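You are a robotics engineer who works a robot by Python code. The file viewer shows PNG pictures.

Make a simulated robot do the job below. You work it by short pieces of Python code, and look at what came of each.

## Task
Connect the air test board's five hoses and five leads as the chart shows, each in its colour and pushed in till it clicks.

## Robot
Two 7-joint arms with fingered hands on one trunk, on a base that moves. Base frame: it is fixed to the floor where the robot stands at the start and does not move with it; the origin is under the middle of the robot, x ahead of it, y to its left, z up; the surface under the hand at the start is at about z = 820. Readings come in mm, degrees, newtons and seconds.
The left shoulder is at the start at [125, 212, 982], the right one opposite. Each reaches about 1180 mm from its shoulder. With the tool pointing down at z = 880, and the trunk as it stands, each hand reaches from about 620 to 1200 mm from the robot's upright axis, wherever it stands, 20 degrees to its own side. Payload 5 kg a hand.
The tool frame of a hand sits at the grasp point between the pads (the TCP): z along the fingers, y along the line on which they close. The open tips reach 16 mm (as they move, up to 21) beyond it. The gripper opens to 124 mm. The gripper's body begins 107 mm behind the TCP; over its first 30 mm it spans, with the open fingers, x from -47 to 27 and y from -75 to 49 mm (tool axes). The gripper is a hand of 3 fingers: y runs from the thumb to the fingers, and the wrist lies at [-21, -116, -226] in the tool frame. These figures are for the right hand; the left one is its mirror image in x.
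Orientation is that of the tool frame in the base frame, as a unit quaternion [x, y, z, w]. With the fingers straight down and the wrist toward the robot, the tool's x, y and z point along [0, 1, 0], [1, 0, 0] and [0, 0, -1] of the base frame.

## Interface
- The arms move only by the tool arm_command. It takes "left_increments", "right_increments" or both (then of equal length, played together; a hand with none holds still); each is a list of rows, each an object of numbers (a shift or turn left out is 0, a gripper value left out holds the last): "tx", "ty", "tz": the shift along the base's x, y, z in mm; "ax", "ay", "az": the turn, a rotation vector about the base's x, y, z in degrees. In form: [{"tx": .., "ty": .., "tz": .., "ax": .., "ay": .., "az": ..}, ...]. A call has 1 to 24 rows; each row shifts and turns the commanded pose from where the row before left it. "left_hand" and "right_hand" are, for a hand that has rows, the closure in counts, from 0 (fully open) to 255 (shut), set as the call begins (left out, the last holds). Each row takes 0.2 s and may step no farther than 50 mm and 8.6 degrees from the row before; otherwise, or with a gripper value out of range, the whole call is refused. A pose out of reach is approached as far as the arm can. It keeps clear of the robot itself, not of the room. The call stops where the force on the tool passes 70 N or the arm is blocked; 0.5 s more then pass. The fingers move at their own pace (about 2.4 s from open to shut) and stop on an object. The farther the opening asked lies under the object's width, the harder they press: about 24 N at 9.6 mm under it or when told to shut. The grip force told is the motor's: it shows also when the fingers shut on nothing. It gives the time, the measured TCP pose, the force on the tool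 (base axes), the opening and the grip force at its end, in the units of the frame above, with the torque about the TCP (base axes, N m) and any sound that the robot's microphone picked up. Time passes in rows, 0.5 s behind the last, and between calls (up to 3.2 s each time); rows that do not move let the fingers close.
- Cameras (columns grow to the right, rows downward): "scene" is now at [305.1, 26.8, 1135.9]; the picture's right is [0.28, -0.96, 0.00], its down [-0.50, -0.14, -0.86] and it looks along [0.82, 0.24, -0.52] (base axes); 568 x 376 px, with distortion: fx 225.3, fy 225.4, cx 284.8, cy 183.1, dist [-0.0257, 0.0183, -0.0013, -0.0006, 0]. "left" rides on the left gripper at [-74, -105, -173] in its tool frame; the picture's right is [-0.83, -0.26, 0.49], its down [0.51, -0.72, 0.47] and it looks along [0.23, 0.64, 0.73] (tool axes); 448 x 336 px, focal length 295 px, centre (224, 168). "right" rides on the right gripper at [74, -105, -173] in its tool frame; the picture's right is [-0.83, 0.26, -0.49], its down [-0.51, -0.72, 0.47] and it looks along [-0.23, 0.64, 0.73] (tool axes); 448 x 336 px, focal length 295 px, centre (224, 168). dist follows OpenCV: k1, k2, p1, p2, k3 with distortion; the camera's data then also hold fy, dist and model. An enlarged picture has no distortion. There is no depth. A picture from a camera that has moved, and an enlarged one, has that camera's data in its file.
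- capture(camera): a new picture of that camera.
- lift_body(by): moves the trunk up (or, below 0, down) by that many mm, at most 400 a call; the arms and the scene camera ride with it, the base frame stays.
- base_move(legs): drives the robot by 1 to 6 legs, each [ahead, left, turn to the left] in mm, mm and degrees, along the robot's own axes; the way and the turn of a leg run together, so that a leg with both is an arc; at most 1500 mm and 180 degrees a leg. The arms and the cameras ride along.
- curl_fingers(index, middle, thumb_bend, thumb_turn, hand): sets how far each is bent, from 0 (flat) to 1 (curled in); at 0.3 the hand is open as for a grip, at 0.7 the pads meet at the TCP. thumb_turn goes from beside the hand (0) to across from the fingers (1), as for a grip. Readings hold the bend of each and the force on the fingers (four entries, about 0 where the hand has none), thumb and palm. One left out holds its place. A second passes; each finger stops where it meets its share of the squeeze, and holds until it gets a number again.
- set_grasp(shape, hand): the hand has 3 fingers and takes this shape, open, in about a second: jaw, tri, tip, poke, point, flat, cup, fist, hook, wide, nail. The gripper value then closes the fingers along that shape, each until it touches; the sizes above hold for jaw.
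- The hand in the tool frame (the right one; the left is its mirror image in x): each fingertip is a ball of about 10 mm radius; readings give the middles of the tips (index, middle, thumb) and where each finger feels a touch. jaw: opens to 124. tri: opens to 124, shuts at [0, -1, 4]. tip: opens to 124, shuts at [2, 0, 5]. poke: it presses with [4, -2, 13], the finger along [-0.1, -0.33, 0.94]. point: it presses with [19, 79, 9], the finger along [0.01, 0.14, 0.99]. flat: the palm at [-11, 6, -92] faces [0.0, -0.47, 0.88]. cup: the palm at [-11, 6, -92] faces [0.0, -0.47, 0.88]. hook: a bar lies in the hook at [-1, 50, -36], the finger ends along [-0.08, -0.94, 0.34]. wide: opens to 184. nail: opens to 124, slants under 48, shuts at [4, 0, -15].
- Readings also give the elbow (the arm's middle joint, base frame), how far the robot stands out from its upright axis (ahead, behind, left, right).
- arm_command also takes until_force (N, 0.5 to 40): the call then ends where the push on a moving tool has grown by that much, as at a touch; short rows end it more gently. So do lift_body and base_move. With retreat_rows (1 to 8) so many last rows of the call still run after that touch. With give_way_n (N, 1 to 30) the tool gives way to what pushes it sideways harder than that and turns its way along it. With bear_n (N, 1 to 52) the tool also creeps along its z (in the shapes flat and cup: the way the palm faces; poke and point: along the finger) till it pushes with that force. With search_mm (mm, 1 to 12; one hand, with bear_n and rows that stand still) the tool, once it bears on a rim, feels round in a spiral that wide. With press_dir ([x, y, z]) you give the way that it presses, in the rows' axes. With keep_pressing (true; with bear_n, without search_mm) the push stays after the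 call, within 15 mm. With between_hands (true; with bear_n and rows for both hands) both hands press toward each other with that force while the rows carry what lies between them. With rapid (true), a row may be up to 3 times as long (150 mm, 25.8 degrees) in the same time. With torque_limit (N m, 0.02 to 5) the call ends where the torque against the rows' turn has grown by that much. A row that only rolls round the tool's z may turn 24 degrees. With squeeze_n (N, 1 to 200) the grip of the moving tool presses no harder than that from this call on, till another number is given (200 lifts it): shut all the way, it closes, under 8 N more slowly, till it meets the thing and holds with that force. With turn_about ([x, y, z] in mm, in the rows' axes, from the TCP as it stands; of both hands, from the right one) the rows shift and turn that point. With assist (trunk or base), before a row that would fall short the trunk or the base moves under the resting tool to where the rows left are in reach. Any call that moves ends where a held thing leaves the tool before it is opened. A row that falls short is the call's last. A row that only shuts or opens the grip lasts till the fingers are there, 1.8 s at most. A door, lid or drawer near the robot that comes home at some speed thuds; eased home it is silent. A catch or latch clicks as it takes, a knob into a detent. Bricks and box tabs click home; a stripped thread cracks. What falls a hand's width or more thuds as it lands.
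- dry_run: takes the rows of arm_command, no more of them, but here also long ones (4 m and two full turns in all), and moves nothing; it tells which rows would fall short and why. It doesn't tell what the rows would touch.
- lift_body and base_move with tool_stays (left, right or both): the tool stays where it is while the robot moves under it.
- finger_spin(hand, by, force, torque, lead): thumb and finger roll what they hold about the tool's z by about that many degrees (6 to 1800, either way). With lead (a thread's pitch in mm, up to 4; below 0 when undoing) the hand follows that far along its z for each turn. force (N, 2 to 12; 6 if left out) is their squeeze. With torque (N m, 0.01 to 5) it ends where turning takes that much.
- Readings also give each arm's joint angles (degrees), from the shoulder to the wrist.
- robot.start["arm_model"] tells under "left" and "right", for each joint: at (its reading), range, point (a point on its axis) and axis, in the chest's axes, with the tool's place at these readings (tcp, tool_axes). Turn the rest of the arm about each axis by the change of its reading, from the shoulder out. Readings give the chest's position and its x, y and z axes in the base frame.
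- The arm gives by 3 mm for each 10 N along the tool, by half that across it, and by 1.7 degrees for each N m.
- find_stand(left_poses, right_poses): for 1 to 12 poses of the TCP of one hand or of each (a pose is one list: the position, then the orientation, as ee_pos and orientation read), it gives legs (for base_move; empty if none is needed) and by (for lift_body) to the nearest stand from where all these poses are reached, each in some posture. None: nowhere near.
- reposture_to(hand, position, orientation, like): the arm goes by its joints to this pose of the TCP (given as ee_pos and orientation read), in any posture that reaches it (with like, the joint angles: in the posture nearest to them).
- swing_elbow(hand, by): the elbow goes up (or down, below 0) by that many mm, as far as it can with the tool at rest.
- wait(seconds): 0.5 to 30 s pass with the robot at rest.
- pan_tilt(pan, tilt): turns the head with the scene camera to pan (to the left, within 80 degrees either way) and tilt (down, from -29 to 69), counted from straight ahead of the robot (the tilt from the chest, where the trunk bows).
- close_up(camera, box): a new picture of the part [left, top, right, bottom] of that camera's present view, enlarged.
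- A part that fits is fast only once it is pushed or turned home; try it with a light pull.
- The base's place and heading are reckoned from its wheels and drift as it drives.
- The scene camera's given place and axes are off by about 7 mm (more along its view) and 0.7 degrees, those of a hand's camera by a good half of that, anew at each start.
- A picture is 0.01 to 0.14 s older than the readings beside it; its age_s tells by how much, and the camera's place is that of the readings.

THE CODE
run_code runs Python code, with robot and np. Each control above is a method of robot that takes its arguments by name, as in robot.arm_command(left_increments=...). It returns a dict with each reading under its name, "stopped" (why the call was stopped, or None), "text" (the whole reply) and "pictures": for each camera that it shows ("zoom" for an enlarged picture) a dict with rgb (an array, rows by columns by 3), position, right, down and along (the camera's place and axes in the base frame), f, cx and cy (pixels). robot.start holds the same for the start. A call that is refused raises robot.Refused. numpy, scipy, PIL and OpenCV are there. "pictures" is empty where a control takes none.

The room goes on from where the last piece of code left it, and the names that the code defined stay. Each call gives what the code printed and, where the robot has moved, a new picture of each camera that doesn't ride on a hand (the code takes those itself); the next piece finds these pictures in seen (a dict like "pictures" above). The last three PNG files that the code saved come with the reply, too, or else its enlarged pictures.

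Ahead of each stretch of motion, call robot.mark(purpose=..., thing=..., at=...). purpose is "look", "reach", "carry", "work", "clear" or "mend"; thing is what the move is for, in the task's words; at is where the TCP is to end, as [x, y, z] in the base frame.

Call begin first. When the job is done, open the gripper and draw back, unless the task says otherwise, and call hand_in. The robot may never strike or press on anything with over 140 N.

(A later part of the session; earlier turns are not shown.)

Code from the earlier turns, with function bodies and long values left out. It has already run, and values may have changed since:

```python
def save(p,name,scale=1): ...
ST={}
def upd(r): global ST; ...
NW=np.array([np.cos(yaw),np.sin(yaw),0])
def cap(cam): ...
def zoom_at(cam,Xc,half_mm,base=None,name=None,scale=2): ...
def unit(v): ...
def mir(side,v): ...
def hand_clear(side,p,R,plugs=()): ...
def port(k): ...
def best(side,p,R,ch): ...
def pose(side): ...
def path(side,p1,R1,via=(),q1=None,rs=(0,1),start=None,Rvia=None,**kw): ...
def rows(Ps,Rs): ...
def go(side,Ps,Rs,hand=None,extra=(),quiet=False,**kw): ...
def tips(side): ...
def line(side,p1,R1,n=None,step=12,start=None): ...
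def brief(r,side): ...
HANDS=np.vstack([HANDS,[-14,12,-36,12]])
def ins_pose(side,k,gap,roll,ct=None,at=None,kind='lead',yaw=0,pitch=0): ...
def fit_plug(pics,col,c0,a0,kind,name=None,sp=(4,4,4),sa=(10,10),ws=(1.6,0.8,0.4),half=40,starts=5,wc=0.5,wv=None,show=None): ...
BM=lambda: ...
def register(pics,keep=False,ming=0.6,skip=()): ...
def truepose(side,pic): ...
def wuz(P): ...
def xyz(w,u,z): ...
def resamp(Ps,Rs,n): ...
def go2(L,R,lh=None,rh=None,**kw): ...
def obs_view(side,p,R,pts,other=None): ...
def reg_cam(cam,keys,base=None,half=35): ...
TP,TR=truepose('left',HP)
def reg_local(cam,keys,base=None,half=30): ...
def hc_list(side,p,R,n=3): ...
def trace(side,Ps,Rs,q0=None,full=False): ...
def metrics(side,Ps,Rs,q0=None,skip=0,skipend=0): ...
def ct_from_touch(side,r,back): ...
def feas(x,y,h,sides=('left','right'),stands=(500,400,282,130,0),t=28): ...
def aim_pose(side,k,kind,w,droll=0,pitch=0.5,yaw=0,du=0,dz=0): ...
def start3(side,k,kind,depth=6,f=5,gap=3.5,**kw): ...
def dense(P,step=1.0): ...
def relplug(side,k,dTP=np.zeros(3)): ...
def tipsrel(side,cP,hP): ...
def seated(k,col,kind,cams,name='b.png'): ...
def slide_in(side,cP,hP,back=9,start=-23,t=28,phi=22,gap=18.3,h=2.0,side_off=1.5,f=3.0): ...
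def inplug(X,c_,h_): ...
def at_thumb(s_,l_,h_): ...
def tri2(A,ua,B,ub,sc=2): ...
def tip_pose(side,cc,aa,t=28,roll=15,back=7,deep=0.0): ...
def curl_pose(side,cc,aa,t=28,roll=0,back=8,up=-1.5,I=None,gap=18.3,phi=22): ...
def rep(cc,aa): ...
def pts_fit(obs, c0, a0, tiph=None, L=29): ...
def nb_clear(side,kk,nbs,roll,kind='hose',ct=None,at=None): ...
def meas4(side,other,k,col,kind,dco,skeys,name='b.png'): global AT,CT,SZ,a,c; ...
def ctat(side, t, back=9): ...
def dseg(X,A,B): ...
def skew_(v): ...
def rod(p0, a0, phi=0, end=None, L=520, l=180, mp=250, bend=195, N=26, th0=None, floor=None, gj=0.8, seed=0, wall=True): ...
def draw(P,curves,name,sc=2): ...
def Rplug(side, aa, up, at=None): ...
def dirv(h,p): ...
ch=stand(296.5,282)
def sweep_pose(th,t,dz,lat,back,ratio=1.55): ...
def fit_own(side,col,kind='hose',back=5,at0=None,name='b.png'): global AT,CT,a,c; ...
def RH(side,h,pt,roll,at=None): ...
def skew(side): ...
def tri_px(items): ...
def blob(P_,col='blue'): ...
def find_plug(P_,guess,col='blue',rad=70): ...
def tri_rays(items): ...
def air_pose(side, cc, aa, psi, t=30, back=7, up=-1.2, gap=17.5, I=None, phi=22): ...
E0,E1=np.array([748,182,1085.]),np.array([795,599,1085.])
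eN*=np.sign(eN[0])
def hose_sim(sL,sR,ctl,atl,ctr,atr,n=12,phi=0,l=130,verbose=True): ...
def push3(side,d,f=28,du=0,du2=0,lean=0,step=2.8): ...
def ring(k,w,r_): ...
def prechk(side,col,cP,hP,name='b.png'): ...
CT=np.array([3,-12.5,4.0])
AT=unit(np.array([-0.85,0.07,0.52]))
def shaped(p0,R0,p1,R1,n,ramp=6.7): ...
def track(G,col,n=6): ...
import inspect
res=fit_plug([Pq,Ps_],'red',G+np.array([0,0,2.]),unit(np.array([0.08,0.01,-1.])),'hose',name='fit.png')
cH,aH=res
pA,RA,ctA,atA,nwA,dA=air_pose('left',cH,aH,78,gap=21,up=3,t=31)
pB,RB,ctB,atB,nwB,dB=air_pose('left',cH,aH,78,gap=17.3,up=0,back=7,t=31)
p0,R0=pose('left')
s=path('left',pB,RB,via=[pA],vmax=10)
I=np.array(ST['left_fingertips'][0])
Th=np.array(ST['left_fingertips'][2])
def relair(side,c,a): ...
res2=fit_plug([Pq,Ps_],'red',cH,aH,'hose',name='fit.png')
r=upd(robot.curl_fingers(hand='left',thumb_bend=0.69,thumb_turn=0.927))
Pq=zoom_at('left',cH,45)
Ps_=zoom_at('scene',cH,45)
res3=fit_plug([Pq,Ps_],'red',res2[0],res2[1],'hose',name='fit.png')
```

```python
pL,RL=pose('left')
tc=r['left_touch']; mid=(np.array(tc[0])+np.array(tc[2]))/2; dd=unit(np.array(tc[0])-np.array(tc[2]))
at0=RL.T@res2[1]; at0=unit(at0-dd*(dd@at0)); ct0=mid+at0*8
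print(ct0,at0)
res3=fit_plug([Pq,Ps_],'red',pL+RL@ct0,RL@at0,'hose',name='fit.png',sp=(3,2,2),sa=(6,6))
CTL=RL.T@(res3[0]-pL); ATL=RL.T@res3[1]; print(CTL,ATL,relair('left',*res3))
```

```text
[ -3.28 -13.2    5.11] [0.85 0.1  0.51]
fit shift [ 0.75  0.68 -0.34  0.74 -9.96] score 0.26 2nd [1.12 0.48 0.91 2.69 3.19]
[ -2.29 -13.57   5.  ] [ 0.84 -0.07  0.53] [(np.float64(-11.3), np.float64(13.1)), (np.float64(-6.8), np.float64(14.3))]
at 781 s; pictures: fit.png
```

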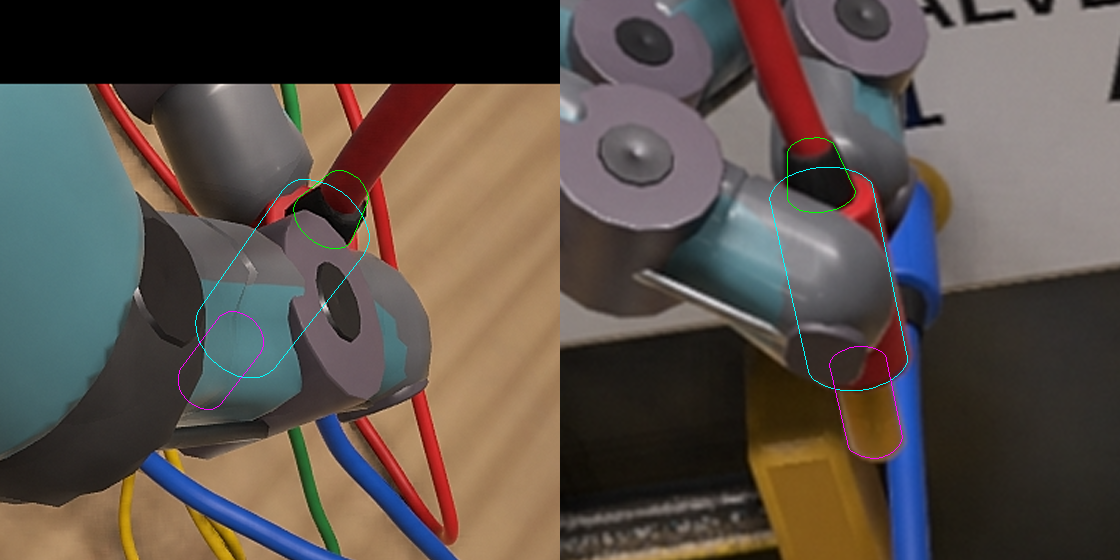

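```python
rr=robot.capture(camera='left'); print([k_ for k_ in rr.keys()])
for s_ in ('left','right'):
    T=np.array(ST[s_+'_fingertips']); print(s_,T[0],T[2],np.linalg.norm(T[0]-T[2]),ST[s_+'_opening'],ST.get(s_+'_touch'),ST[s_+'_finger forces'])
print(rr['text'][:1500])
```

```text
['stopped', 'text', 'taken', 'pictures']
left [-9.  -0.3 -3.8] [-11.7 -26.3   5.4] 27.71154993860863 12.0 [[-9.8, -6.8, -0.9], None, [-10.4, -21.2, 2.9]] [14.9, 0.1, 0.1, 0.0, 15.2, 0.1]
right [ 8.5  0.1 -6.1] [ 11.  -26.8   6. ] 29.601858049791403 14.6 [[12.4, -4.9, 3.6], None, [10.7, -18.9, 4.3]] [14.4, 0.1, 0.0, 0.1, 14.4, 0.1]
taken
at 784 s; pictures: none, as the robot has not moved
```

```python
r=upd(robot.wait(seconds=0.5)); brief(r,'left'); brief(r,'right')
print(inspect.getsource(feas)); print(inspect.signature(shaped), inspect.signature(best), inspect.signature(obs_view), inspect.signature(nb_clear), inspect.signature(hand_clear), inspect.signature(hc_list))
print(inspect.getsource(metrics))
```

```text
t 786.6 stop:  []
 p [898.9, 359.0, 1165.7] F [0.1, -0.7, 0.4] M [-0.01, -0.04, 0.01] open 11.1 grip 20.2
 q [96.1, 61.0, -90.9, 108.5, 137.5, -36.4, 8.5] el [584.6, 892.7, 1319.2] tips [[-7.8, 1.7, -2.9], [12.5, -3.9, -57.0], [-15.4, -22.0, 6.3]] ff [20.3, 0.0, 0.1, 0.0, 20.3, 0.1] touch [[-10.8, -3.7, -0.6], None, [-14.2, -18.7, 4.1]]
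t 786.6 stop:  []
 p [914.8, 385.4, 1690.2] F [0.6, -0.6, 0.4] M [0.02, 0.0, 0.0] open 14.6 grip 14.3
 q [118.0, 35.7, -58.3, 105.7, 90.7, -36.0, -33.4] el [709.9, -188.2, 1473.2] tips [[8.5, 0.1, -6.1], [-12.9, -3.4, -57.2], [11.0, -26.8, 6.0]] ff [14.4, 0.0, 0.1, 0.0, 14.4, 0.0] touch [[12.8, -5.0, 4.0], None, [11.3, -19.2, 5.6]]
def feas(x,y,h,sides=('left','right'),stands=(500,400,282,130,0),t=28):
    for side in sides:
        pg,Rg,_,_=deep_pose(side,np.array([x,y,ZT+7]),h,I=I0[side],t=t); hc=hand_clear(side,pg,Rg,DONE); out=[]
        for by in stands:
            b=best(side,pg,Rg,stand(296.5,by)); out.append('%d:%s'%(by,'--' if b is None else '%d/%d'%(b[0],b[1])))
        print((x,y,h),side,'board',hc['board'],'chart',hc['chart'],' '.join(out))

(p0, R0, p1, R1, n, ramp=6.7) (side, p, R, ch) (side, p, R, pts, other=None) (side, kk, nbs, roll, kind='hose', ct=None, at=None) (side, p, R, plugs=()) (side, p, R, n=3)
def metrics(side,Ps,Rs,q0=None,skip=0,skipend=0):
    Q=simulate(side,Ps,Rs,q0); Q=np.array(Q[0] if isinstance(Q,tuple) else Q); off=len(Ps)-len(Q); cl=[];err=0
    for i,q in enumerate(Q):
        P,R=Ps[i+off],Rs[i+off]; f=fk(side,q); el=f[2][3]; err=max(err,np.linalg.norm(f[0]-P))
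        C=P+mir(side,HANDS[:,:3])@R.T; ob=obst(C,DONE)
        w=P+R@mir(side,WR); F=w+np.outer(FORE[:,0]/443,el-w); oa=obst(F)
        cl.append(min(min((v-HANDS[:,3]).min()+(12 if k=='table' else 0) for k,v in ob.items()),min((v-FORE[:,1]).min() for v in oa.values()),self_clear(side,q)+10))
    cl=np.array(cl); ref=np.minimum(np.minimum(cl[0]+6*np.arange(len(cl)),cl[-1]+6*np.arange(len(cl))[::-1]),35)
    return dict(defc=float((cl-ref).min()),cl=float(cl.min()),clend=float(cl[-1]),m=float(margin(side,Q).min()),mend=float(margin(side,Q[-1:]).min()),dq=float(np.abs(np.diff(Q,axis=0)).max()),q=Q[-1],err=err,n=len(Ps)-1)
at 787 s; pictures: scene
```

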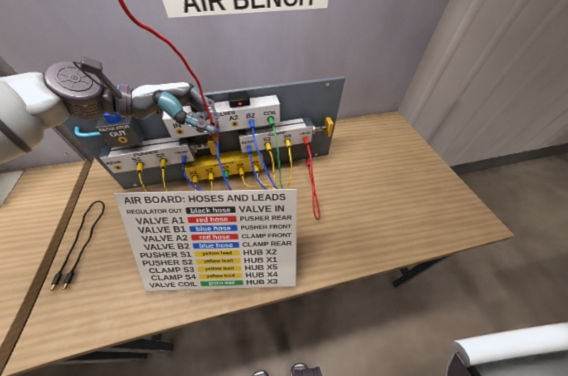

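```python
Pq=zoom_at('left',res3[0],45); Ps_=zoom_at('scene',res3[0],45)
res4=fit_plug([Pq,Ps_],'red',res3[0],res3[1],'hose',name='fit.png',sp=(3,3,3),sa=(8,8))
pL,RL=pose('left')
CTL=RL.T@(res4[0]-pL); ATL=RL.T@res4[1]; print(CTL,ATL,relair('left',*res4))
r=upd(robot.wait(seconds=0.5)); brief(r,'left')
```

```text
fit shift [-0.36  0.73 -2.9   4.12  4.57] score 0.27 2nd [-0.4   0.42  0.45  0.99  1.21]
[ -2.73 -10.62   5.43] [ 0.8  -0.15  0.59] [(np.float64(-10.8), np.float64(11.5)), (np.float64(-7.9), np.float64(15.1))]
t 787.1 stop:  []
 p [898.9, 358.9, 1165.7] F [-0.4, 0.1, 0.3] M [0.0, -0.02, -0.01] open 11.1 grip 20.5
 q [96.1, 61.0, -90.9, 108.5, 137.5, -36.4, 8.5] el [584.6, 892.7, 1319.2] tips [[-7.8, 1.7, -2.9], [12.5, -3.9, -57.0], [-15.4, -22.0, 6.3]] ff [20.4, 0.0, 0.0, 0.0, 20.3, 0.0] touch [[-11.7, -3.9, -0.6], None, [-13.8, -18.1, 3.7]]
at 787 s; pictures: scene, fit.png
```

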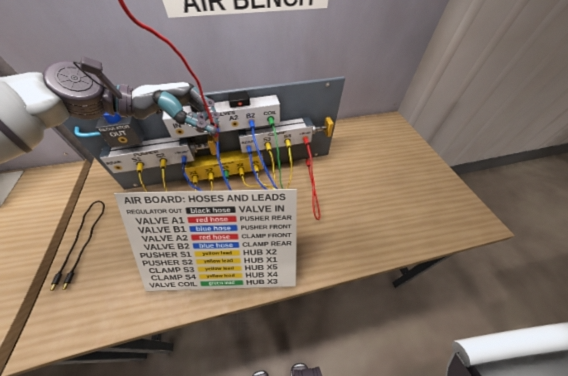

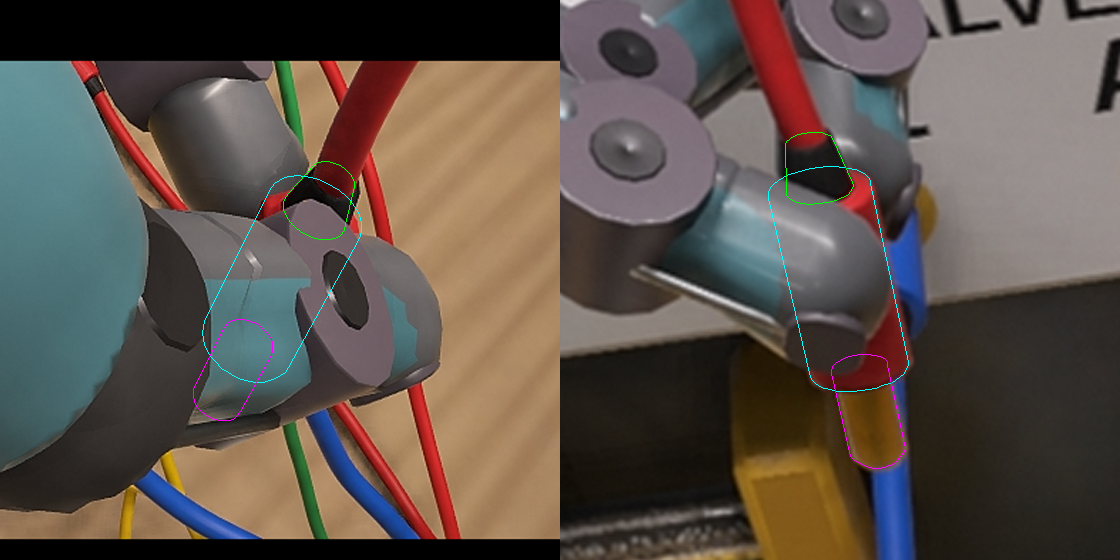

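```python
side='right'; k='A1'
print(wuz(pose('right')[0]),wuz(pose('left')[0]))
for roll in (8,10,12,14,16,20):
    print(roll, nb_clear('right','A1',['B1'],roll,'hose',CT,AT))
    p1,R1=ins_pose('right','A1',14,roll,kind='hose'); hc_list('right',p1,R1); print(best('right',p1,R1,ch))
print('PR')
for roll in (0,5,10,15,20,25):
    p1,R1=ins_pose('left','PR',14,roll,ct=CTL,at=ATL,kind='hose'); print(roll,nb_clear('left','PR',['S1'],roll,'hose',CTL,ATL)); hc_list('left',p1,R1); print(best('left',p1,R1,ch))
```

```text
[ -97.23  304.96 1690.3 ] [-115.37  280.   1165.7 ]
8 ({'B1': (16, 11)}, {'board': (4, 13), 'chart': (105, 14)})
(168, 35, array([ 111.,   28., -109.,  109.,   52.,  -24.,   10.]), array([ 760., -127., 1398.]))
10 ({'B1': (14, 11)}, {'board': (4, 13), 'chart': (102, 14)})
(166, 35, array([ 111.,   29., -110.,  109.,   50.,  -22.,   12.]), array([ 758., -132., 1397.]))
12 ({'B1': (13, 11)}, {'board': (4, 13), 'chart': (100, 14)})
(165, 35, array([ 111.,   29., -110.,  109.,   47.,  -20.,   16.]), array([ 756., -137., 1395.]))
14 ({'B1': (12, 11)}, {'board': (5, 13), 'chart': (97, 14)})
(164, 35, array([ 111.,   30., -111.,  109.,   43.,  -18.,   20.]), array([ 754., -141., 1392.]))
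16 ({'B1': (10, 11)}, {'board': (5, 13), 'chart': (94, 14)})
(162, 35, array([ 110.,   30., -111.,  109.,   38.,  -16.,   25.]), array([ 752., -145., 1390.]))
20 ({'B1': (8, 11)}, {'board': (7, 13), 'chart': (89, 14)})
(156, 34, array([ 110.,   31., -112.,  110.,   25.,  -12.,   38.]), array([ 749., -153., 1385.]))
PR
0 ({'S1': (10, 12)}, {'board': (18, 17), 'chart': (110, 6)})
(169, 37, array([ 24.,  50.,  -0., 107.,  81., -75., -92.]), array([ 416.,  860., 1059.]))
5 ({'S1': (15, 12)}, {'board': (18, 17), 'chart': (113, 6)})
(169, 39, array([ 23.,  51.,   1., 105.,  86., -72., -94.]), array([ 409.,  862., 1059.]))
10 ({'S1': (19, 12)}, {'board': (18, 17), 'chart': (115, 8)})
(169, 41, array([ 22.,  51.,   2., 103.,  92., -71., -96.]), array([ 403.,  863., 1058.]))
15 ({'S1': (24, 12)}, {'board': (18, 17), 'chart': (116, 8)})
(167, 43, array([ 21.,  51.,   3., 101.,  97., -69., -99.]), array([ 397.,  863., 1057.]))
20 ({'S1': (29, 12)}, {'board': (18, 17), 'chart': (118, 8)})
(166, 45, array([  20.,   50.,    4.,   99.,  103.,  -68., -101.]), array([ 392.,  862., 1055.]))
25 ({'S1': (33, 12)}, {'board': (18, 17), 'chart': (120, 8)})
(163, 47, array([  19.,   50.,    4.,   97.,  108.,  -67., -104.]), array([ 388.,  861., 1052.]))
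at 787 s; pictures: none, as the robot has not moved
```

```python
CT0,AT0=CT.copy(),AT.copy()
p,R=pose('right'); Zr=zoom_at('right',p+R@CT,45); Zs=None
cr,ar=fit_plug([Zr],'red',p+R@CT,R@AT,'hose',name='fit.png',sp=(2,1,1),sa=(8,8)); print(R.T@(cr-p),R.T@ar, CT,AT)
```

```text
fit shift [-0.84 -0.58 -1.09  5.91  9.47] score 0.17 2nd [ 0.29  0.33 -0.2   0.24 -0.29]
[  3.98 -13.62   4.14] [-0.87  0.24  0.43] [  3.  -12.5   4. ] [-0.85  0.07  0.52]
at 787 s; pictures: fit.png
```

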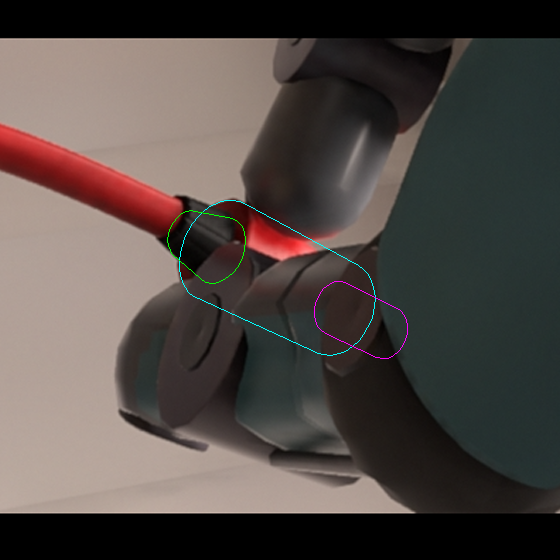

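```python
p1,R1=ins_pose('right','A1',17,13,kind='hose'); print(wuz(p1),hc_list('right',p1,R1))
u0=wuz(pose('right')[0])[1]
sR=path('right',p1,R1,via=[xyz(-85,310,1500),xyz(-60,322,1250),xyz(-54,330,1130)],vmax=40)
trace('right',*sR)
for uL,zL,wL,yaw,roll in [(700,1045,-48,10,15),(720,1060,-55,10,20),(690,1080,-60,0,20),(720,1100,-60,10,25)]:
    pw,Rw=ins_pose('left','PR',20,roll,ct=CTL,at=ATL,kind='hose',yaw=yaw)
    pw=xyz(wL,uL,zL)
    print('---',uL,zL,hc_list('left',pw,Rw),best('left',pw,Rw,ch)[:3], obs_view('left',pw,Rw,[port('A1')-NW*25,port('IN'),port('OUT'),port('A2'),port('PR')]))
```

```text
[ -44.65  348.66 1090.69] [(13, 35.7), (17, 40.5), (12, 50.8)]
n 17 {'board': (36, 13, 'r17'), 'plugs': (18, 11, 'r17'), 'cable': (33, 11, 'r17'), 'margin': (24, 4, 'r8'), 'self': (51, 0, 'r0')} dq 3 q [ 86.  32. -81. 110.  57. -37. -13.]
--- 700 1045 [(13, 71.9), (12, 73.1), (17, 85.1)] (200, 43, array([ 15.,  55.,  14., 101.,  99., -68., -94.])) [(167, 34, 'occ28', 'd513', 'az-68', 'el-4'), (162, 66, 'occ15', 'd473', 'az-62', 'el-4'), (159, 132, 'occ-5', 'd343', 'az-50', 'el-6'), (165, 24, 'occ31', 'd620', 'az-69', 'el-3'), (248, 189, 'occ17', 'd324', 'az-42', 'el-24')]
--- 720 1060 [(12, 96.4), (13, 98.0), (17, 109.0)] (206, 46, array([ 13.,  56.,  17.,  98., 106., -68., -97.])) [(195, 43, 'occ31', 'd540', 'az-68', 'el-4'), (189, 71, 'occ20', 'd500', 'az-63', 'el-4'), (183, 131, 'occ4', 'd369', 'az-52', 'el-6'), (193, 33, 'occ34', 'd647', 'az-69', 'el-3'), (263, 187, 'occ28', 'd347', 'az-45', 'el-23')]
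--- 690 1080 [(13, 91.4), (12, 101.2), (17, 111.4)] (276, 47, array([ 15.,  68.,   6.,  97., -58.,  65.,  74.])) [(194, 92, 'occ14', 'd533', 'az-70', 'el-6'), (190, 118, 'occ7', 'd492', 'az-65', 'el-6'), (191, 175, 'occ-3', 'd359', 'az-54', 'el-9'), (190, 84, 'occ15', 'd640', 'az-71', 'el-5'), (277, 228, 'occ28', 'd342', 'az-47', 'el-27')]
--- 720 1100 [(13, 108.3), (17, 115.1), (12, 117.2)] (218, 45, array([ 12.,  58.,  20.,  99., 112., -68., -95.])) [(234, 60, 'occ40', 'd549', 'az-68', 'el-6'), (228, 87, 'occ32', 'd510', 'az-63', 'el-7'), (224, 145, 'occ17', 'd380', 'az-52', 'el-10'), (231, 50, 'occ41', 'd656', 'az-69', 'el-5'), (301, 203, 'occ45', 'd365', 'az-45', 'el-27')]
at 787 s; pictures: none, as the robot has not moved
```

```python
pw,Rw=ins_pose('left','PR',20,18,ct=CTL,at=ATL,kind='hose',yaw=10); pw=xyz(-52,715,1058)
sL=path('left',pw,Rw,via=[xyz(-110,420,1168),xyz(-90,600,1135)],vmax=35)
trace('left',*sL); print(metrics('left',*sL))
print(len(sL[0]),len(sR[0]))
_=hose_sim(sL,sR,CTL,ATL,CT,AT,n=16)
n=max(len(sL[0]),len(sR[0]))-1
PL_,RL_=resamp(*sL,n); PR2,RR2=resamp(*sR,n)
for i in range(n+1):
    CL=PL_[i]+mir('left',HANDS[:,:3])@RL_[i].T; CR_=PR2[i]+mir('right',HANDS[:,:3])@RR2[i].T
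    d=(np.linalg.norm(CL[:,None]-CR_,axis=-1)-HANDS[:,3][:,None]-HANDS[:,3]).min()
    print(i,wuz(PL_[i]).round(),wuz(PR2[i]).round(),int(d),(RL_[i]@ATL@BM()).round(2),(RR2[i]@AT@BM()).round(2))
```

```text
n 15 {'board': (34, 7, 'r0'), 'margin': (14, 5, 'r15'), 'self': (36, 0, 'r10')} dq 13 q [  85.   90.  -87.   99.  149.  -39. -122.]
{'defc': 0.0, 'cl': 34.28808421966811, 'clend': 61.654610038774365, 'm': 14.616922308061874, 'mend': 14.616922308061874, 'dq': 13.704349584547018, 'q': array([  84.7 ,   89.89,  -87.06,   98.93,  149.38,  -38.85, -121.93]), 'err': np.float64(1.2525992360195402), 'n': 15}
16 18
0 dist 516 min gap to edge 143 smin 16 z beyond edge None zmin 1166
1 dist 499 min gap to edge 141 smin 4 z beyond edge (np.float64(1411.0), np.float64(1424.0)) zmin 1164
2 dist 463 min gap to edge 136 smin -1 z beyond edge (np.float64(1382.0), np.float64(1414.0)) zmin 1162
3 dist 427 min gap to edge 131 smin 6 z beyond edge (np.float64(1363.0), np.float64(1380.0)) zmin 1159
4 dist 396 min gap to edge 125 smin 10 z beyond edge None zmin 1155
5 dist 368 min gap to edge 120 smin 13 z beyond edge None zmin 1150
6 dist 347 min gap to edge 115 smin 14 z beyond edge None zmin 1145
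7 dist 331 min gap to edge 107 smin 13 z beyond edge None zmin 1138
8 dist 321 min gap to edge 63 smin 11 z beyond edge None zmin 1131
9 dist 318 min gap to edge 24 smin 7 z beyond edge (np.float64(1122.0), np.float64(1122.0)) zmin 1102
10 dist 321 min gap to edge 4 smin 4 z beyond edge (np.float64(1080.0), np.float64(1089.0)) zmin 1066
11 dist 330 min gap to edge 17 smin 1 z beyond edge (np.float64(1038.0), np.float64(1061.0)) zmin 1033
12 dist 343 min gap to edge 32 smin 0 z beyond edge (np.float64(1005.0), np.float64(1036.0)) zmin 1005
13 dist 359 min gap to edge 49 smin 0 z beyond edge (np.float64(980.0), np.float64(1011.0)) zmin 980
14 dist 375 min gap to edge 67 smin 1 z beyond edge (np.float64(958.0), np.float64(984.0)) zmin 957
15 dist 385 min gap to edge 85 smin 3 z beyond edge (np.float64(937.0), np.float64(959.0)) zmin 937
16 dist 387 min gap to edge 93 smin 3 z beyond edge (np.float64(932.0), np.float64(950.0)) zmin 927
0 [-115.  280. 1166.] [ -97.  305. 1690.] 364 [-0.19  0.04 -0.98] [0.84 0.06 0.55]
1 [-115.  290. 1166.] [ -96.  305. 1675.] 352 [-0.15  0.06 -0.99] [0.84 0.07 0.54]
2 [-114.  314. 1166.] [ -94.  306. 1640.] 328 [-0.06  0.09 -0.99] [0.85 0.07 0.52]
3 [-112.  343. 1164.] [ -91.  308. 1601.] 303 [ 0.05  0.13 -0.99] [0.86 0.07 0.5 ]
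4 [-110.  373. 1162.] [ -88.  309. 1563.] 286 [ 0.15  0.17 -0.97] [0.87 0.07 0.49]
5 [-108.  403. 1159.] [ -85.  310. 1524.] 276 [ 0.26  0.21 -0.94] [0.88 0.07 0.46]
6 [-105.  433. 1155.] [ -82.  312. 1485.] 265 [ 0.36  0.23 -0.9 ] [0.9  0.07 0.44]
7 [-101.  462. 1151.] [ -79.  313. 1447.] 244 [ 0.46  0.25 -0.85] [0.91 0.07 0.42]
8 [ -98.  492. 1145.] [ -76.  315. 1408.] 225 [ 0.55  0.27 -0.79] [0.92 0.06 0.39]
9 [ -94.  521. 1138.] [ -72.  317. 1369.] 212 [ 0.64  0.28 -0.72] [0.93 0.06 0.36]
10 [ -90.  550. 1130.] [ -69.  318. 1331.] 208 [ 0.72  0.28 -0.64] [0.94 0.06 0.33]
11 [ -85.  579. 1122.] [ -66.  320. 1292.] 211 [ 0.79  0.28 -0.55] [0.95 0.06 0.29]
12 [ -79.  607. 1112.] [ -62.  323. 1254.] 220 [ 0.85  0.27 -0.45] [0.97 0.05 0.25]
13 [ -74.  635. 1101.] [ -59.  325. 1215.] 233 [ 0.9   0.26 -0.35] [0.98 0.04 0.21]
14 [ -67.  661. 1089.] [ -56.  329. 1176.] 249 [ 0.94  0.24 -0.24] [0.99 0.04 0.16]
15 [ -61.  686. 1076.] [ -52.  334. 1138.] 263 [ 0.97  0.21 -0.14] [1.   0.02 0.1 ]
16 [ -55.  707. 1063.] [ -48.  343. 1105.] 272 [ 0.98  0.19 -0.04] [1.   0.01 0.03]
17 [ -52.  715. 1058.] [ -45.  349. 1091.] 273 [0.98 0.17 0.  ] [1. 0. 0.]
at 787 s; pictures: none, as the robot has not moved
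```

```python
def timed(s,n,t0=0,t1=1):
    # resample a path so it runs between fractions t0..t1 of n rows
    m=int(round((t1-t0)*n)); P,R=resamp(*s,m); a=int(round(t0*n)); b=n-m-a
    return np.concatenate([[P[0]]*a+list(P)+[P[-1]]*b]),np.array([R[0]]*a+list(R)+[R[-1]]*b)
def evalU(sL,sR,n=16):
    Xs=hose_sim(sL,sR,CTL,ATL,CT,AT,n=n,verbose=False); worst=1e9; 
    for X in Xs:
        D=dense(list(X),5); s_=(D-E0)@eN; inr=(D[:,1]>170)&(D[:,1]<610)
        if not inr.any(): continue
        g=np.where(D[:,2]>1085,np.hypot(s_,D[:,2]-1085),s_+ (1085-D[:,2])*0.15)[inr].min(); worst=min(worst,g)
    PL_,RL_=resamp(*sL,n); PR2,RR2=resamp(*sR,n)
    return round(worst), int(np.linalg.norm(PL_-PR2,axis=1)[3:].max())
for (wL,uL,zL,yaw,pit),rs in [((-45,740,1058,10,0),(0,1)),((-45,740,1058,15,0),(0.3,1)),((-45,750,1058,20,0),(0.3,1)),((-40,760,1050,15,0),(0.3,1))]:
    pw,Rw=ins_pose('left','PR',20,18,ct=CTL,at=ATL,kind='hose',yaw=yaw,pitch=pit); pw=xyz(wL,uL,zL)
    sL=path('left',pw,Rw,via=[xyz(-102,420,1168),xyz(-72,610,1135)],vmax=35,rs=rs)
    m=metrics('left',*sL)
    for t1 in (1,0.85):
        sL2=timed(sL,20,0,t1); sR2=timed(sR,20,0,1)
        print(uL,yaw,rs,t1,evalU(sL2,sR2),round(m['cl']),round(m['m']),round(m['dq']),m['q'].round(),m['n'])
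```

```text
740 10 (0, 1) 1 (8, 432) 34 13 13 [  84.   89.  -86.   95.  151.  -42. -124.] 16
740 10 (0, 1) 0.85 (15, 436) 34 13 13 [  84.   89.  -86.   95.  151.  -42. -124.] 16
740 15 (0.3, 1) 1 (14, 437) 22 15 12 [  83.   91.  -86.   98.  149.  -36. -120.] 19
740 15 (0.3, 1) 0.85 (19, 443) 22 15 12 [  83.   91.  -86.   98.  149.  -36. -120.] 19
750 20 (0.3, 1) 1 (16, 437) 21 17 13 [  85.   92.  -88.  100.  147.  -31. -116.] 19
750 20 (0.3, 1) 0.85 (21, 442) 21 17 13 [  85.   92.  -88.  100.  147.  -31. -116.] 19
760 15 (0.3, 1) 1 (15, 437) 20 12 13 [  82.   90.  -85.   95.  152.  -38. -123.] 19
760 15 (0.3, 1) 0.85 (21, 444) 20 12 13 [  82.   90.  -85.   95.  152.  -38. -123.] 19
at 787 s; pictures: none, as the robot has not moved
```

```python
pw,Rw=ins_pose('left','PR',20,18,ct=CTL,at=ATL,kind='hose',yaw=15); pw=xyz(-45,742,1058)
sL=path('left',pw,Rw,via=[xyz(-104,420,1168),xyz(-76,610,1138)],vmax=35,rs=(0.25,1))
sL2=timed(sL,21,0,0.85); sR2=timed(sR,21,0,1); print(evalU(sL2,sR2))
m=metrics('left',*sL2); print(m); trace('left',*sL2)
for roll in (5,10,15,20,25):
    p2,R2=ins_pose('left','PR',-15,roll,ct=CTL,at=ATL,kind='hose')
    s2=line('left',p2,R2,8,start=(pw,Rw)); m2=metrics('left',*s2,m['q']); print(roll,round(m2['mend']),m2['q'].round(),round(m2['clend']),round(m2['err'],1))
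print(obs_view('left',pw,Rw,[port('A1')-NW*25,port('IN'),port('OUT'),port('A2'),port('PR')]))
a_={'left_increments':rows(*sL2),'right_increments':rows(*sR2)}
print(max(np.linalg.norm([x['ax'],x['ay'],x['az']]) for x in a_['left_increments']),max(np.linalg.norm([x['tx'],x['ty'],x['tz']]) for x in a_['left_increments']))
print(robot.dry_run(**a_)['text'])
```

```text
(17, 440)
{'defc': -3.4683738515126024, 'cl': 31.531626148487398, 'clend': 62.6791979547028, 'm': 14.666837732179374, 'mend': 14.666837732179403, 'dq': 12.879705835483264, 'q': array([  83.7 ,   90.78,  -86.33,   97.97,  149.33,  -36.07, -120.14]), 'err': np.float64(1.2525992360195402), 'n': 21}
n 21 {'board': (32, 7, 'r8'), 'margin': (14, 5, 'r18'), 'self': (34, 0, 'r12')} dq 12 q [  84.   91.  -86.   98.  149.  -36. -120.]
5 41 [  86.   77.  -90.  101.  123.  -36. -107.] 11 0.0
10 31 [  84.   78.  -89.   99.  133.  -36. -115.] 16 0.0
15 21 [  82.   78.  -88.   97.  143.  -37. -123.] 18 0.0
20 11 [  81.   78.  -88.   95.  153.  -39. -130.] 18 0.0
25 2 [  79.   78.  -87.   93.  162.  -41. -137.] 18 0.0
[(194, 7, 'occ40', 'd545', 'az-68', 'el-4'), (188, 38, 'occ31', 'd504', 'az-63', 'el-4'), (183, 100, 'occ5', 'd372', 'az-53', 'el-6'), (192, -2, 'occ42', 'd651', 'az-70', 'el-3'), (262, 156, 'occ37', 'd351', 'az-46', 'el-23')]
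7.642700373559073 34.294434606798816
every row is in reach
left fingertips at the last pose, as now bent (base frame): [[920.0, 822.0, 1056.0], [900.0, 835.0, 1108.0], [916.0, 843.0, 1040.0]]
right fingertips at the last pose, as now bent (base frame): [[954.0, 433.0, 1091.0], [947.0, 415.0, 1142.0], [958.0, 410.0, 1072.0]]
at 787 s; pictures: scene
```

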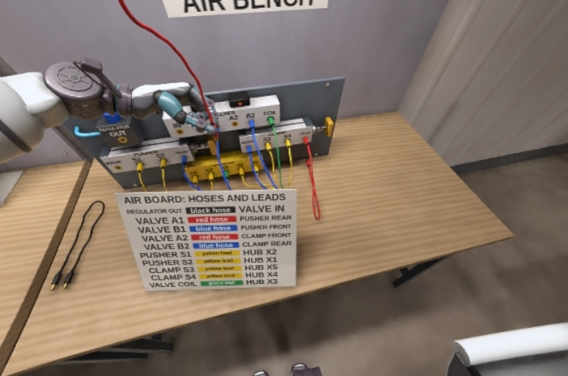

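```python
pw,Rw=ins_pose('left','PR',20,18,ct=CTL,at=ATL,kind='hose',yaw=14); pw=xyz(-45,742,1082)
sL=path('left',pw,Rw,via=[xyz(-106,420,1170),xyz(-78,610,1146)],vmax=35,rs=(0.25,1))
sL2=timed(sL,21,0,0.85); sR2=timed(sR,21,0,1); ev=evalU(sL2,sR2); m=metrics('left',*sL2); print(ev,m['cl'],m['m'])
print(obs_view('left',pw,Rw,[port('A1')-NW*25,port('IN'),port('OUT'),port('A2'),port('PR')]))
if ev[0]>=14 and m['cl']>25 and m['m']>10:
    robot.mark(purpose='carry',thing='far red hose to VALVE A1 and PUSHER REAR',at=[float(x) for x in p1.round()])
    r=go2(sL2,sR2); print(skew('left'),skew('right'))
```

```text
(15, 438) 33.57964384089527 16.813752068342637
[(206, 17, 'occ41', 'd549', 'az-68', 'el-6'), (202, 47, 'occ32', 'd509', 'az-64', 'el-7'), (201, 107, 'occ14', 'd377', 'az-53', 'el-10'), (202, 7, 'occ42', 'd656', 'az-70', 'el-5'), (280, 162, 'occ42', 'd362', 'az-46', 'el-27')]
t 791.8 stop:  []
 p [927.5, 825.6, 1081.0] F [-0.1, -1.3, 0.1] M [0.02, -0.03, 0.03] open 11.1 grip 20.2
 q [81.5, 91.1, -81.2, 98.1, 146.9, -39.0, -116.8] el [349.8, 970.6, 1345.4] tips [[-7.8, 1.7, -2.9], [12.5, -3.9, -57.0], [-16.6, -21.6, 4.3]] ff [20.3, 0.0, 0.0, 0.0, 20.3, 0.0] touch [[-12.4, -2.4, -0.1], None, [-13.9, -17.2, 4.2]]
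t 791.8 stop:  []
 p [964.6, 434.2, 1089.1] F [0.0, 0.1, -0.1] M [-0.02, 0.02, -0.04] open 14.7 grip 14.1
 q [86.4, 31.7, -81.0, 109.4, 57.6, -37.2, -13.0] el [730.6, -154.2, 1230.2] tips [[8.5, 0.1, -6.1], [-12.9, -3.4, -57.2], [12.1, -27.1, 6.0]] ff [14.6, 0.0, 0.0, 0.1, 14.2, 0.0] touch [[12.7, -4.1, 4.4], None, [11.3, -19.2, 5.2]]
-8.8 -3.5999999999999996
at 792 s; pictures: scene
```

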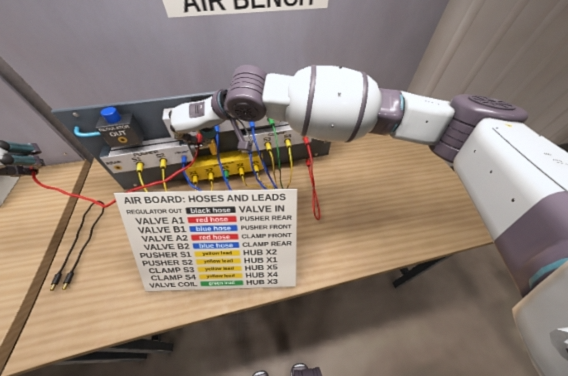

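```python
side='right'; k='A1'
Lp=cap('left'); save(Lp,'a.png',2)
Rp=cap('right'); save(Rp,'c.png',2)
z=zoom_at('scene',port('A1')-NW*25,70,name='b.png')
```

```text
at 792 s; pictures: a.png, c.png, b.png
```

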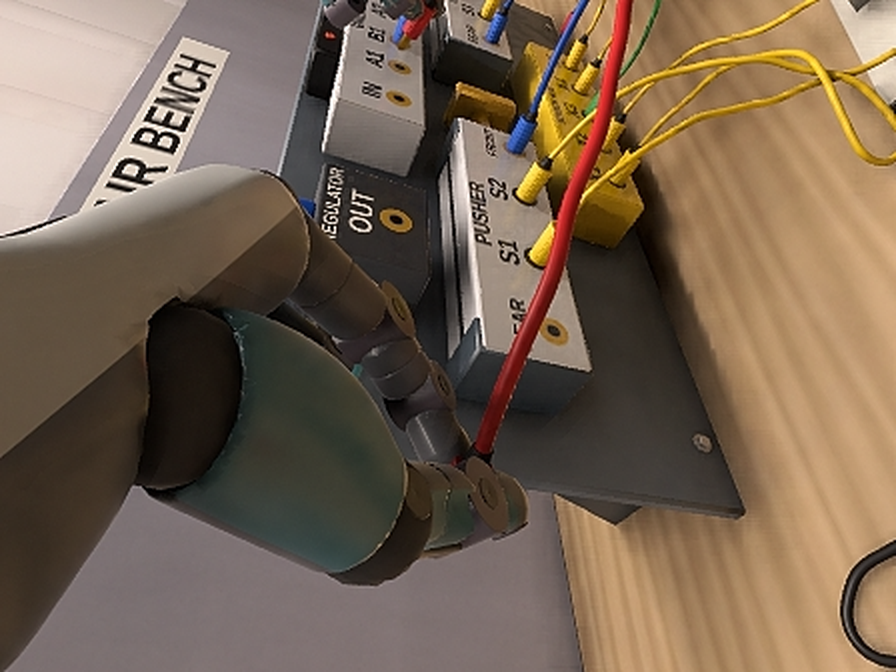

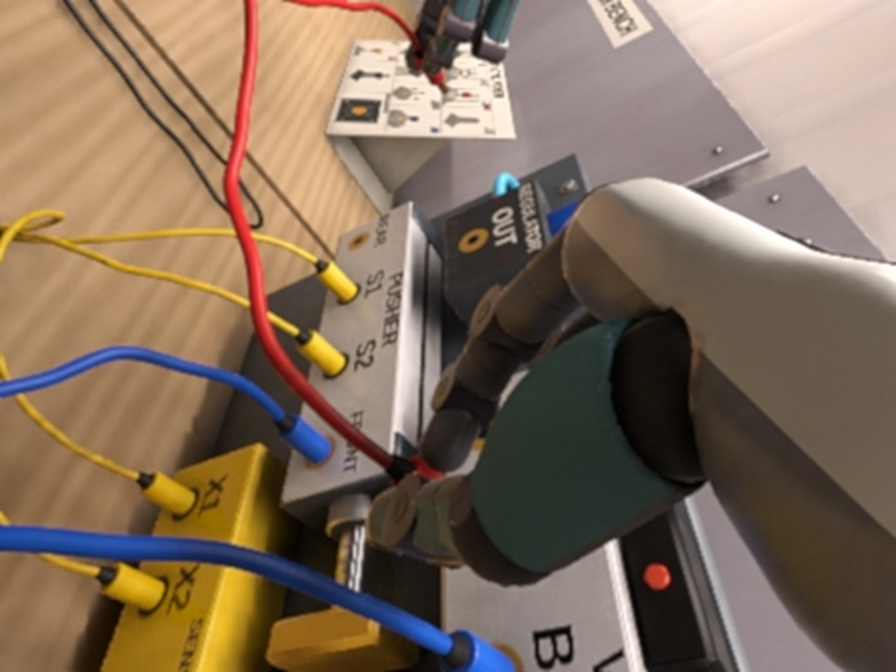

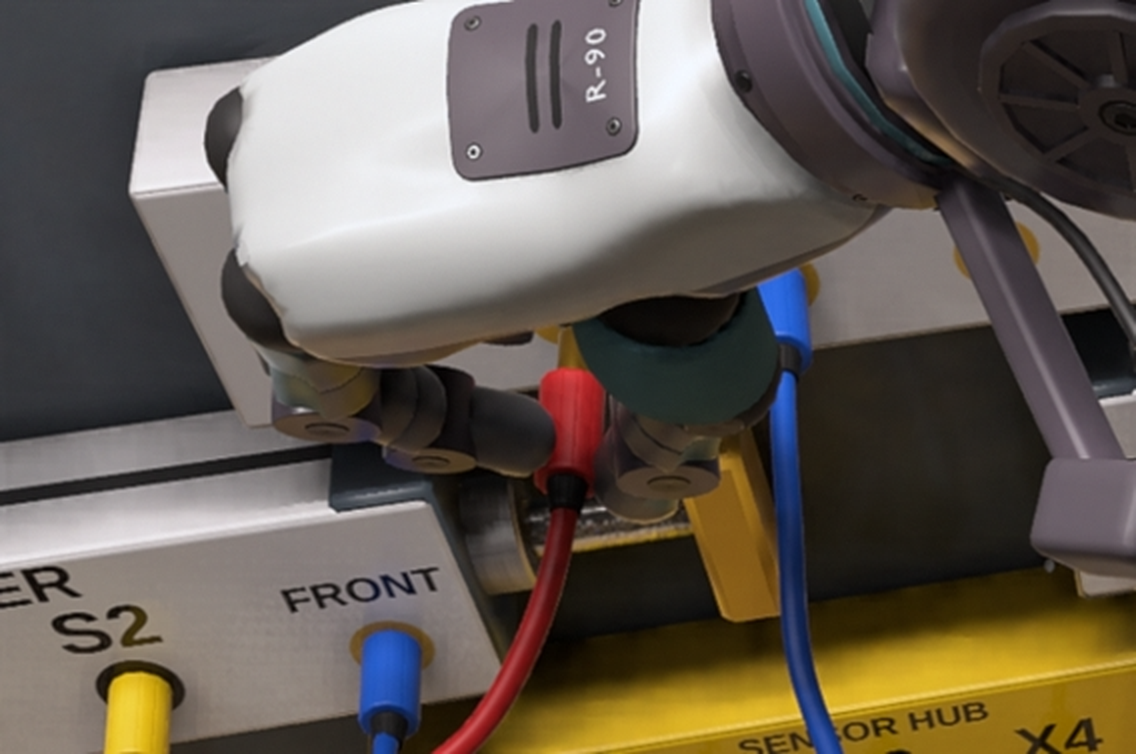

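```python
dcL=reg_local('left',['A1','IN','OUT','PR']); print(dcL)
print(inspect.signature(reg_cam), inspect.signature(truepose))
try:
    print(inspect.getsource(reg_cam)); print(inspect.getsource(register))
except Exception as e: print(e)
meas4('right','left','A1','red','hose',dcL,['OUT','PR','A2'])
```

```text
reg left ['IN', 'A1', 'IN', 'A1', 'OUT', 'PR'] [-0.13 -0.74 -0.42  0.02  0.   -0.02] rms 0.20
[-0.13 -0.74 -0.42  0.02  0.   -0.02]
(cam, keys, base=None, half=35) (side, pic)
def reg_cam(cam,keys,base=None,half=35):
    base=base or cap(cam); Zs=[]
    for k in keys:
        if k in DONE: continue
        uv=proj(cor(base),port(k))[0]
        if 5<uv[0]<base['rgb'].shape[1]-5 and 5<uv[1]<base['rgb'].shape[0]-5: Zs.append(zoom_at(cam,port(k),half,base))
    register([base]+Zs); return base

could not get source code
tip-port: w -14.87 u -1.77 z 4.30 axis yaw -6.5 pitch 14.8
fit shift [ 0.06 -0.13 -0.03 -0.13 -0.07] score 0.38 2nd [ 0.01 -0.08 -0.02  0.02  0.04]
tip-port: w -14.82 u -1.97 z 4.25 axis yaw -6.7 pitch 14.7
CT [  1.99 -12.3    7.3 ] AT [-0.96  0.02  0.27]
at 792 s; pictures: b.png
```

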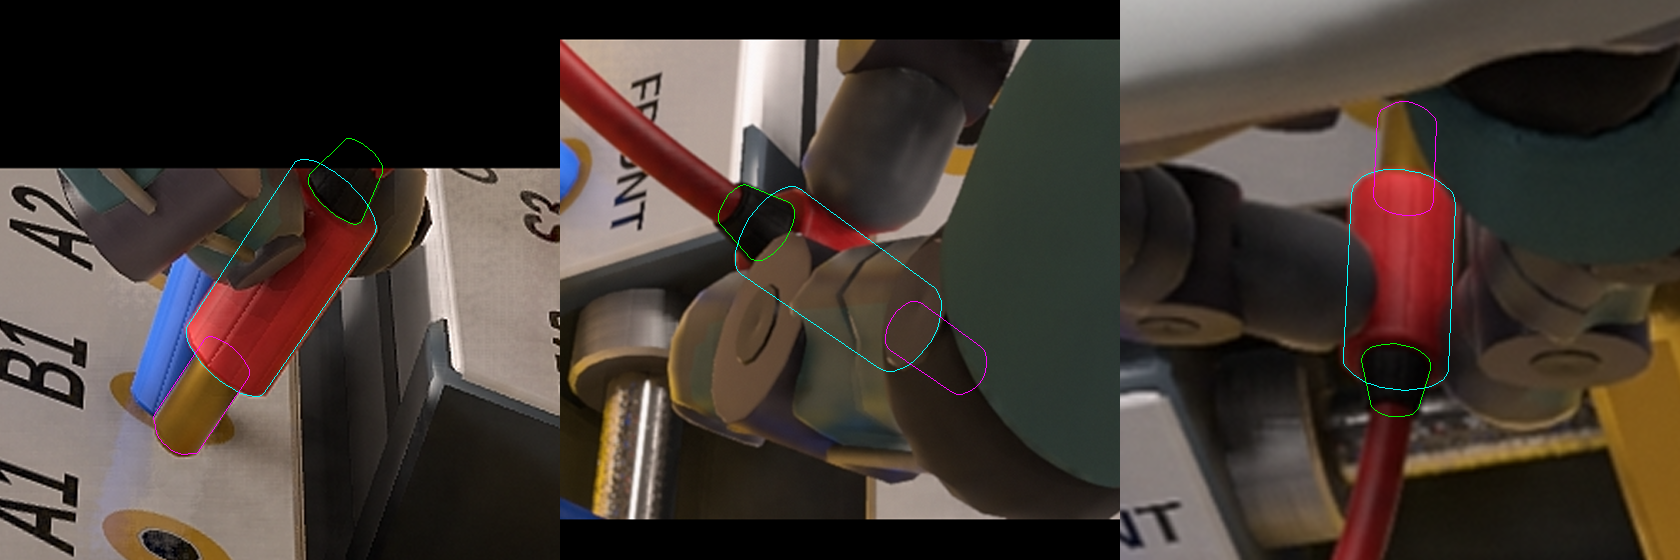

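```python
def nbc(side,p,R,nbs):
    C=p+mir(side,HANDS[:,:3])@R.T; out={}
    for nb in nbs:
        S=np.array([port(nb)-NW*s for s in range(0,60,4)])
        d=np.linalg.norm(C[:,None]-S,axis=-1).min(1)-7-HANDS[:,3]; out[nb]=(int(d.min()),int(d.argmin()))
    return out
for pitch in (0.5,3,5):
  for yaw in (0,-3):
    for droll in (0,8,16):
        pa,Ra=aim_pose('right','A1','hose',15,droll=droll,pitch=pitch,yaw=yaw)
        print(pitch,yaw,droll,hc_list('right',pa,Ra),nbc('right',pa,Ra,['B1']))
```

```text
0.5 0 0 [(13, -0.9), (17, -0.1), (11, 12.4)] {'B1': (16, 11)}
0.5 0 8 [(17, 0.0), (13, 2.7), (11, 12.3)] {'B1': (10, 11)}
0.5 0 16 [(17, 0.0), (13, 5.8), (11, 12.3)] {'B1': (4, 11)}
0.5 -3 0 [(13, -2.2), (17, -0.7), (12, 12.5)] {'B1': (17, 11)}
0.5 -3 8 [(17, -0.2), (13, 2.0), (12, 13.3)] {'B1': (11, 11)}
0.5 -3 16 [(17, 0.2), (13, 5.4), (11, 14.3)] {'B1': (4, 11)}
3 0 0 [(13, 0.4), (17, 2.1), (11, 13.7)] {'B1': (15, 11)}
3 0 8 [(17, 2.1), (13, 3.6), (11, 13.4)] {'B1': (9, 11)}
3 0 16 [(17, 2.1), (13, 6.4), (11, 13.1)] {'B1': (2, 11)}
3 -3 0 [(13, -1.1), (17, 1.5), (12, 14.6)] {'B1': (15, 11)}
3 -3 8 [(17, 1.9), (13, 2.7), (11, 15.3)] {'B1': (9, 11)}
3 -3 16 [(17, 2.3), (13, 5.9), (11, 15.1)] {'B1': (3, 11)}
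5 0 0 [(13, 1.7), (17, 3.8), (11, 14.7)] {'B1': (14, 11)}
5 0 8 [(17, 3.9), (13, 4.5), (11, 14.3)] {'B1': (7, 11)}
5 0 16 [(17, 3.9), (13, 7.2), (11, 13.8)] {'B1': (1, 11)}
5 -3 0 [(13, -0.0), (17, 3.2), (12, 16.2)] {'B1': (14, 11)}
5 -3 8 [(13, 3.5), (17, 3.6), (11, 16.1)] {'B1': (8, 11)}
5 -3 16 [(17, 4.0), (13, 6.5), (11, 15.8)] {'B1': (2, 11)}
at 792 s; pictures: none, as the robot has not moved
```

```python
pa,Ra=aim_pose('right','A1','hose',-4.5,droll=3,pitch=1.5,yaw=0)
robot.mark(purpose='carry',thing='far red hose to VALVE A1',at=[float(x) for x in pa.round()])
r=go('right',*line('right',pa,Ra,4,start=(TP,TR)),until_force=5)
dcL=reg_local('left',['A1','IN','OUT','PR'])
meas4('right','left','A1','red','hose',dcL,['OUT','PR','A2'])
```

```text
t 793.3 stop:  []
 p [974.4, 431.8, 1092.8] F [1.1, 0.5, -0.3] M [0.03, -0.01, -0.01] open 14.6 grip 13.9
 q [89.3, 30.3, -81.2, 99.1, 93.1, -38.0, -36.9] el [742.7, -140.4, 1251.4] tips [[8.5, 0.1, -6.1], [-12.9, -3.4, -57.2], [12.1, -27.1, 6.0]] ff [14.5, 0.1, 0.0, 0.1, 14.2, 0.0] touch [[13.0, -4.1, 3.3], None, [11.4, -19.1, 5.1]]
reg left ['IN', 'A1', 'IN', 'A1', 'OUT', 'PR'] [-0.02 -0.65 -0.49  0.    0.01 -0.02] rms 0.20
tip-port: w -4.92 u -0.70 z 0.41 axis yaw -0.4 pitch 1.8
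fit shift [-0.12  0.31  0.03  0.18  0.08] score 0.38 2nd [-0.01 -0.01 -0.    0.1  -0.04]
tip-port: w -5.05 u -0.30 z 0.47 axis yaw -0.2 pitch 1.8
CT [  1.43 -11.14   7.17] AT [-0.97  0.02  0.26]
at 793 s; pictures: scene, b.png
```

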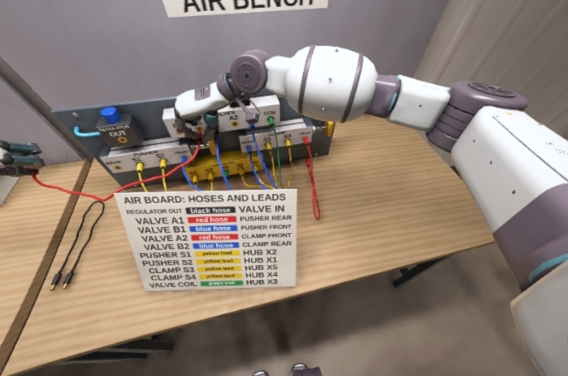

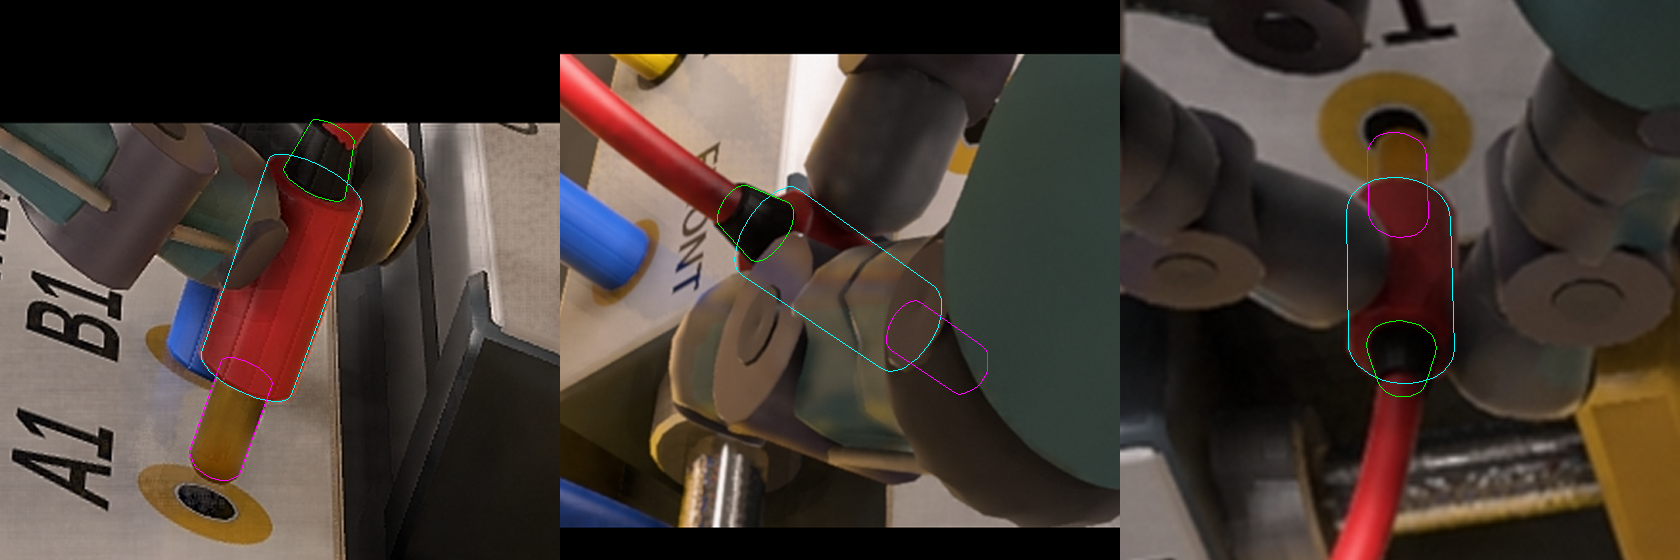

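```python
r=start3('right','A1','hose',depth=9,f=4.5,gap=3.0,pitch=1.8,yaw=0,du=0.3)
meas4('right','left','A1','red','hose',dcL,['OUT','PR','A2'])
```

```text
t 795.9 stop: stopped in row 9 (right hand): the force on the tool changed by as much as was asked; the commanded pose now lies on the row's line, as far along as the tool go []
 p [985.5, 434.6, 1090.6] F [1.4, 0.1, -1.1] M [-0.01, -0.03, -0.06] open 14.6 grip 14.2
 q [89.1, 29.2, -80.7, 96.9, 94.4, -39.2, -39.0] el [747.5, -132.5, 1248.7] tips [[8.5, 0.1, -6.1], [-12.9, -3.4, -57.2], [12.7, -25.9, 6.2]] ff [14.3, 0.0, 0.0, 0.1, 14.1, 0.0] touch [[12.0, -4.1, 4.5], None, [12.0, -19.2, 5.1]]
 F [ 1.4  -0.03 -1.1 ]
tip-port: w 4.75 u -1.77 z -0.45 axis yaw -4.4 pitch 2.2
fit shift [-0.55  1.23  0.13  2.79  0.45] score 0.33 2nd [ 0.01 -0.01 -0.01  0.02 -0.01]
tip-port: w 4.35 u 0.92 z -0.11 axis yaw -1.6 pitch 2.6
CT [  3.99 -11.27   6.22] AT [-0.97 -0.    0.24]
at 800 s; pictures: scene, b.png
```

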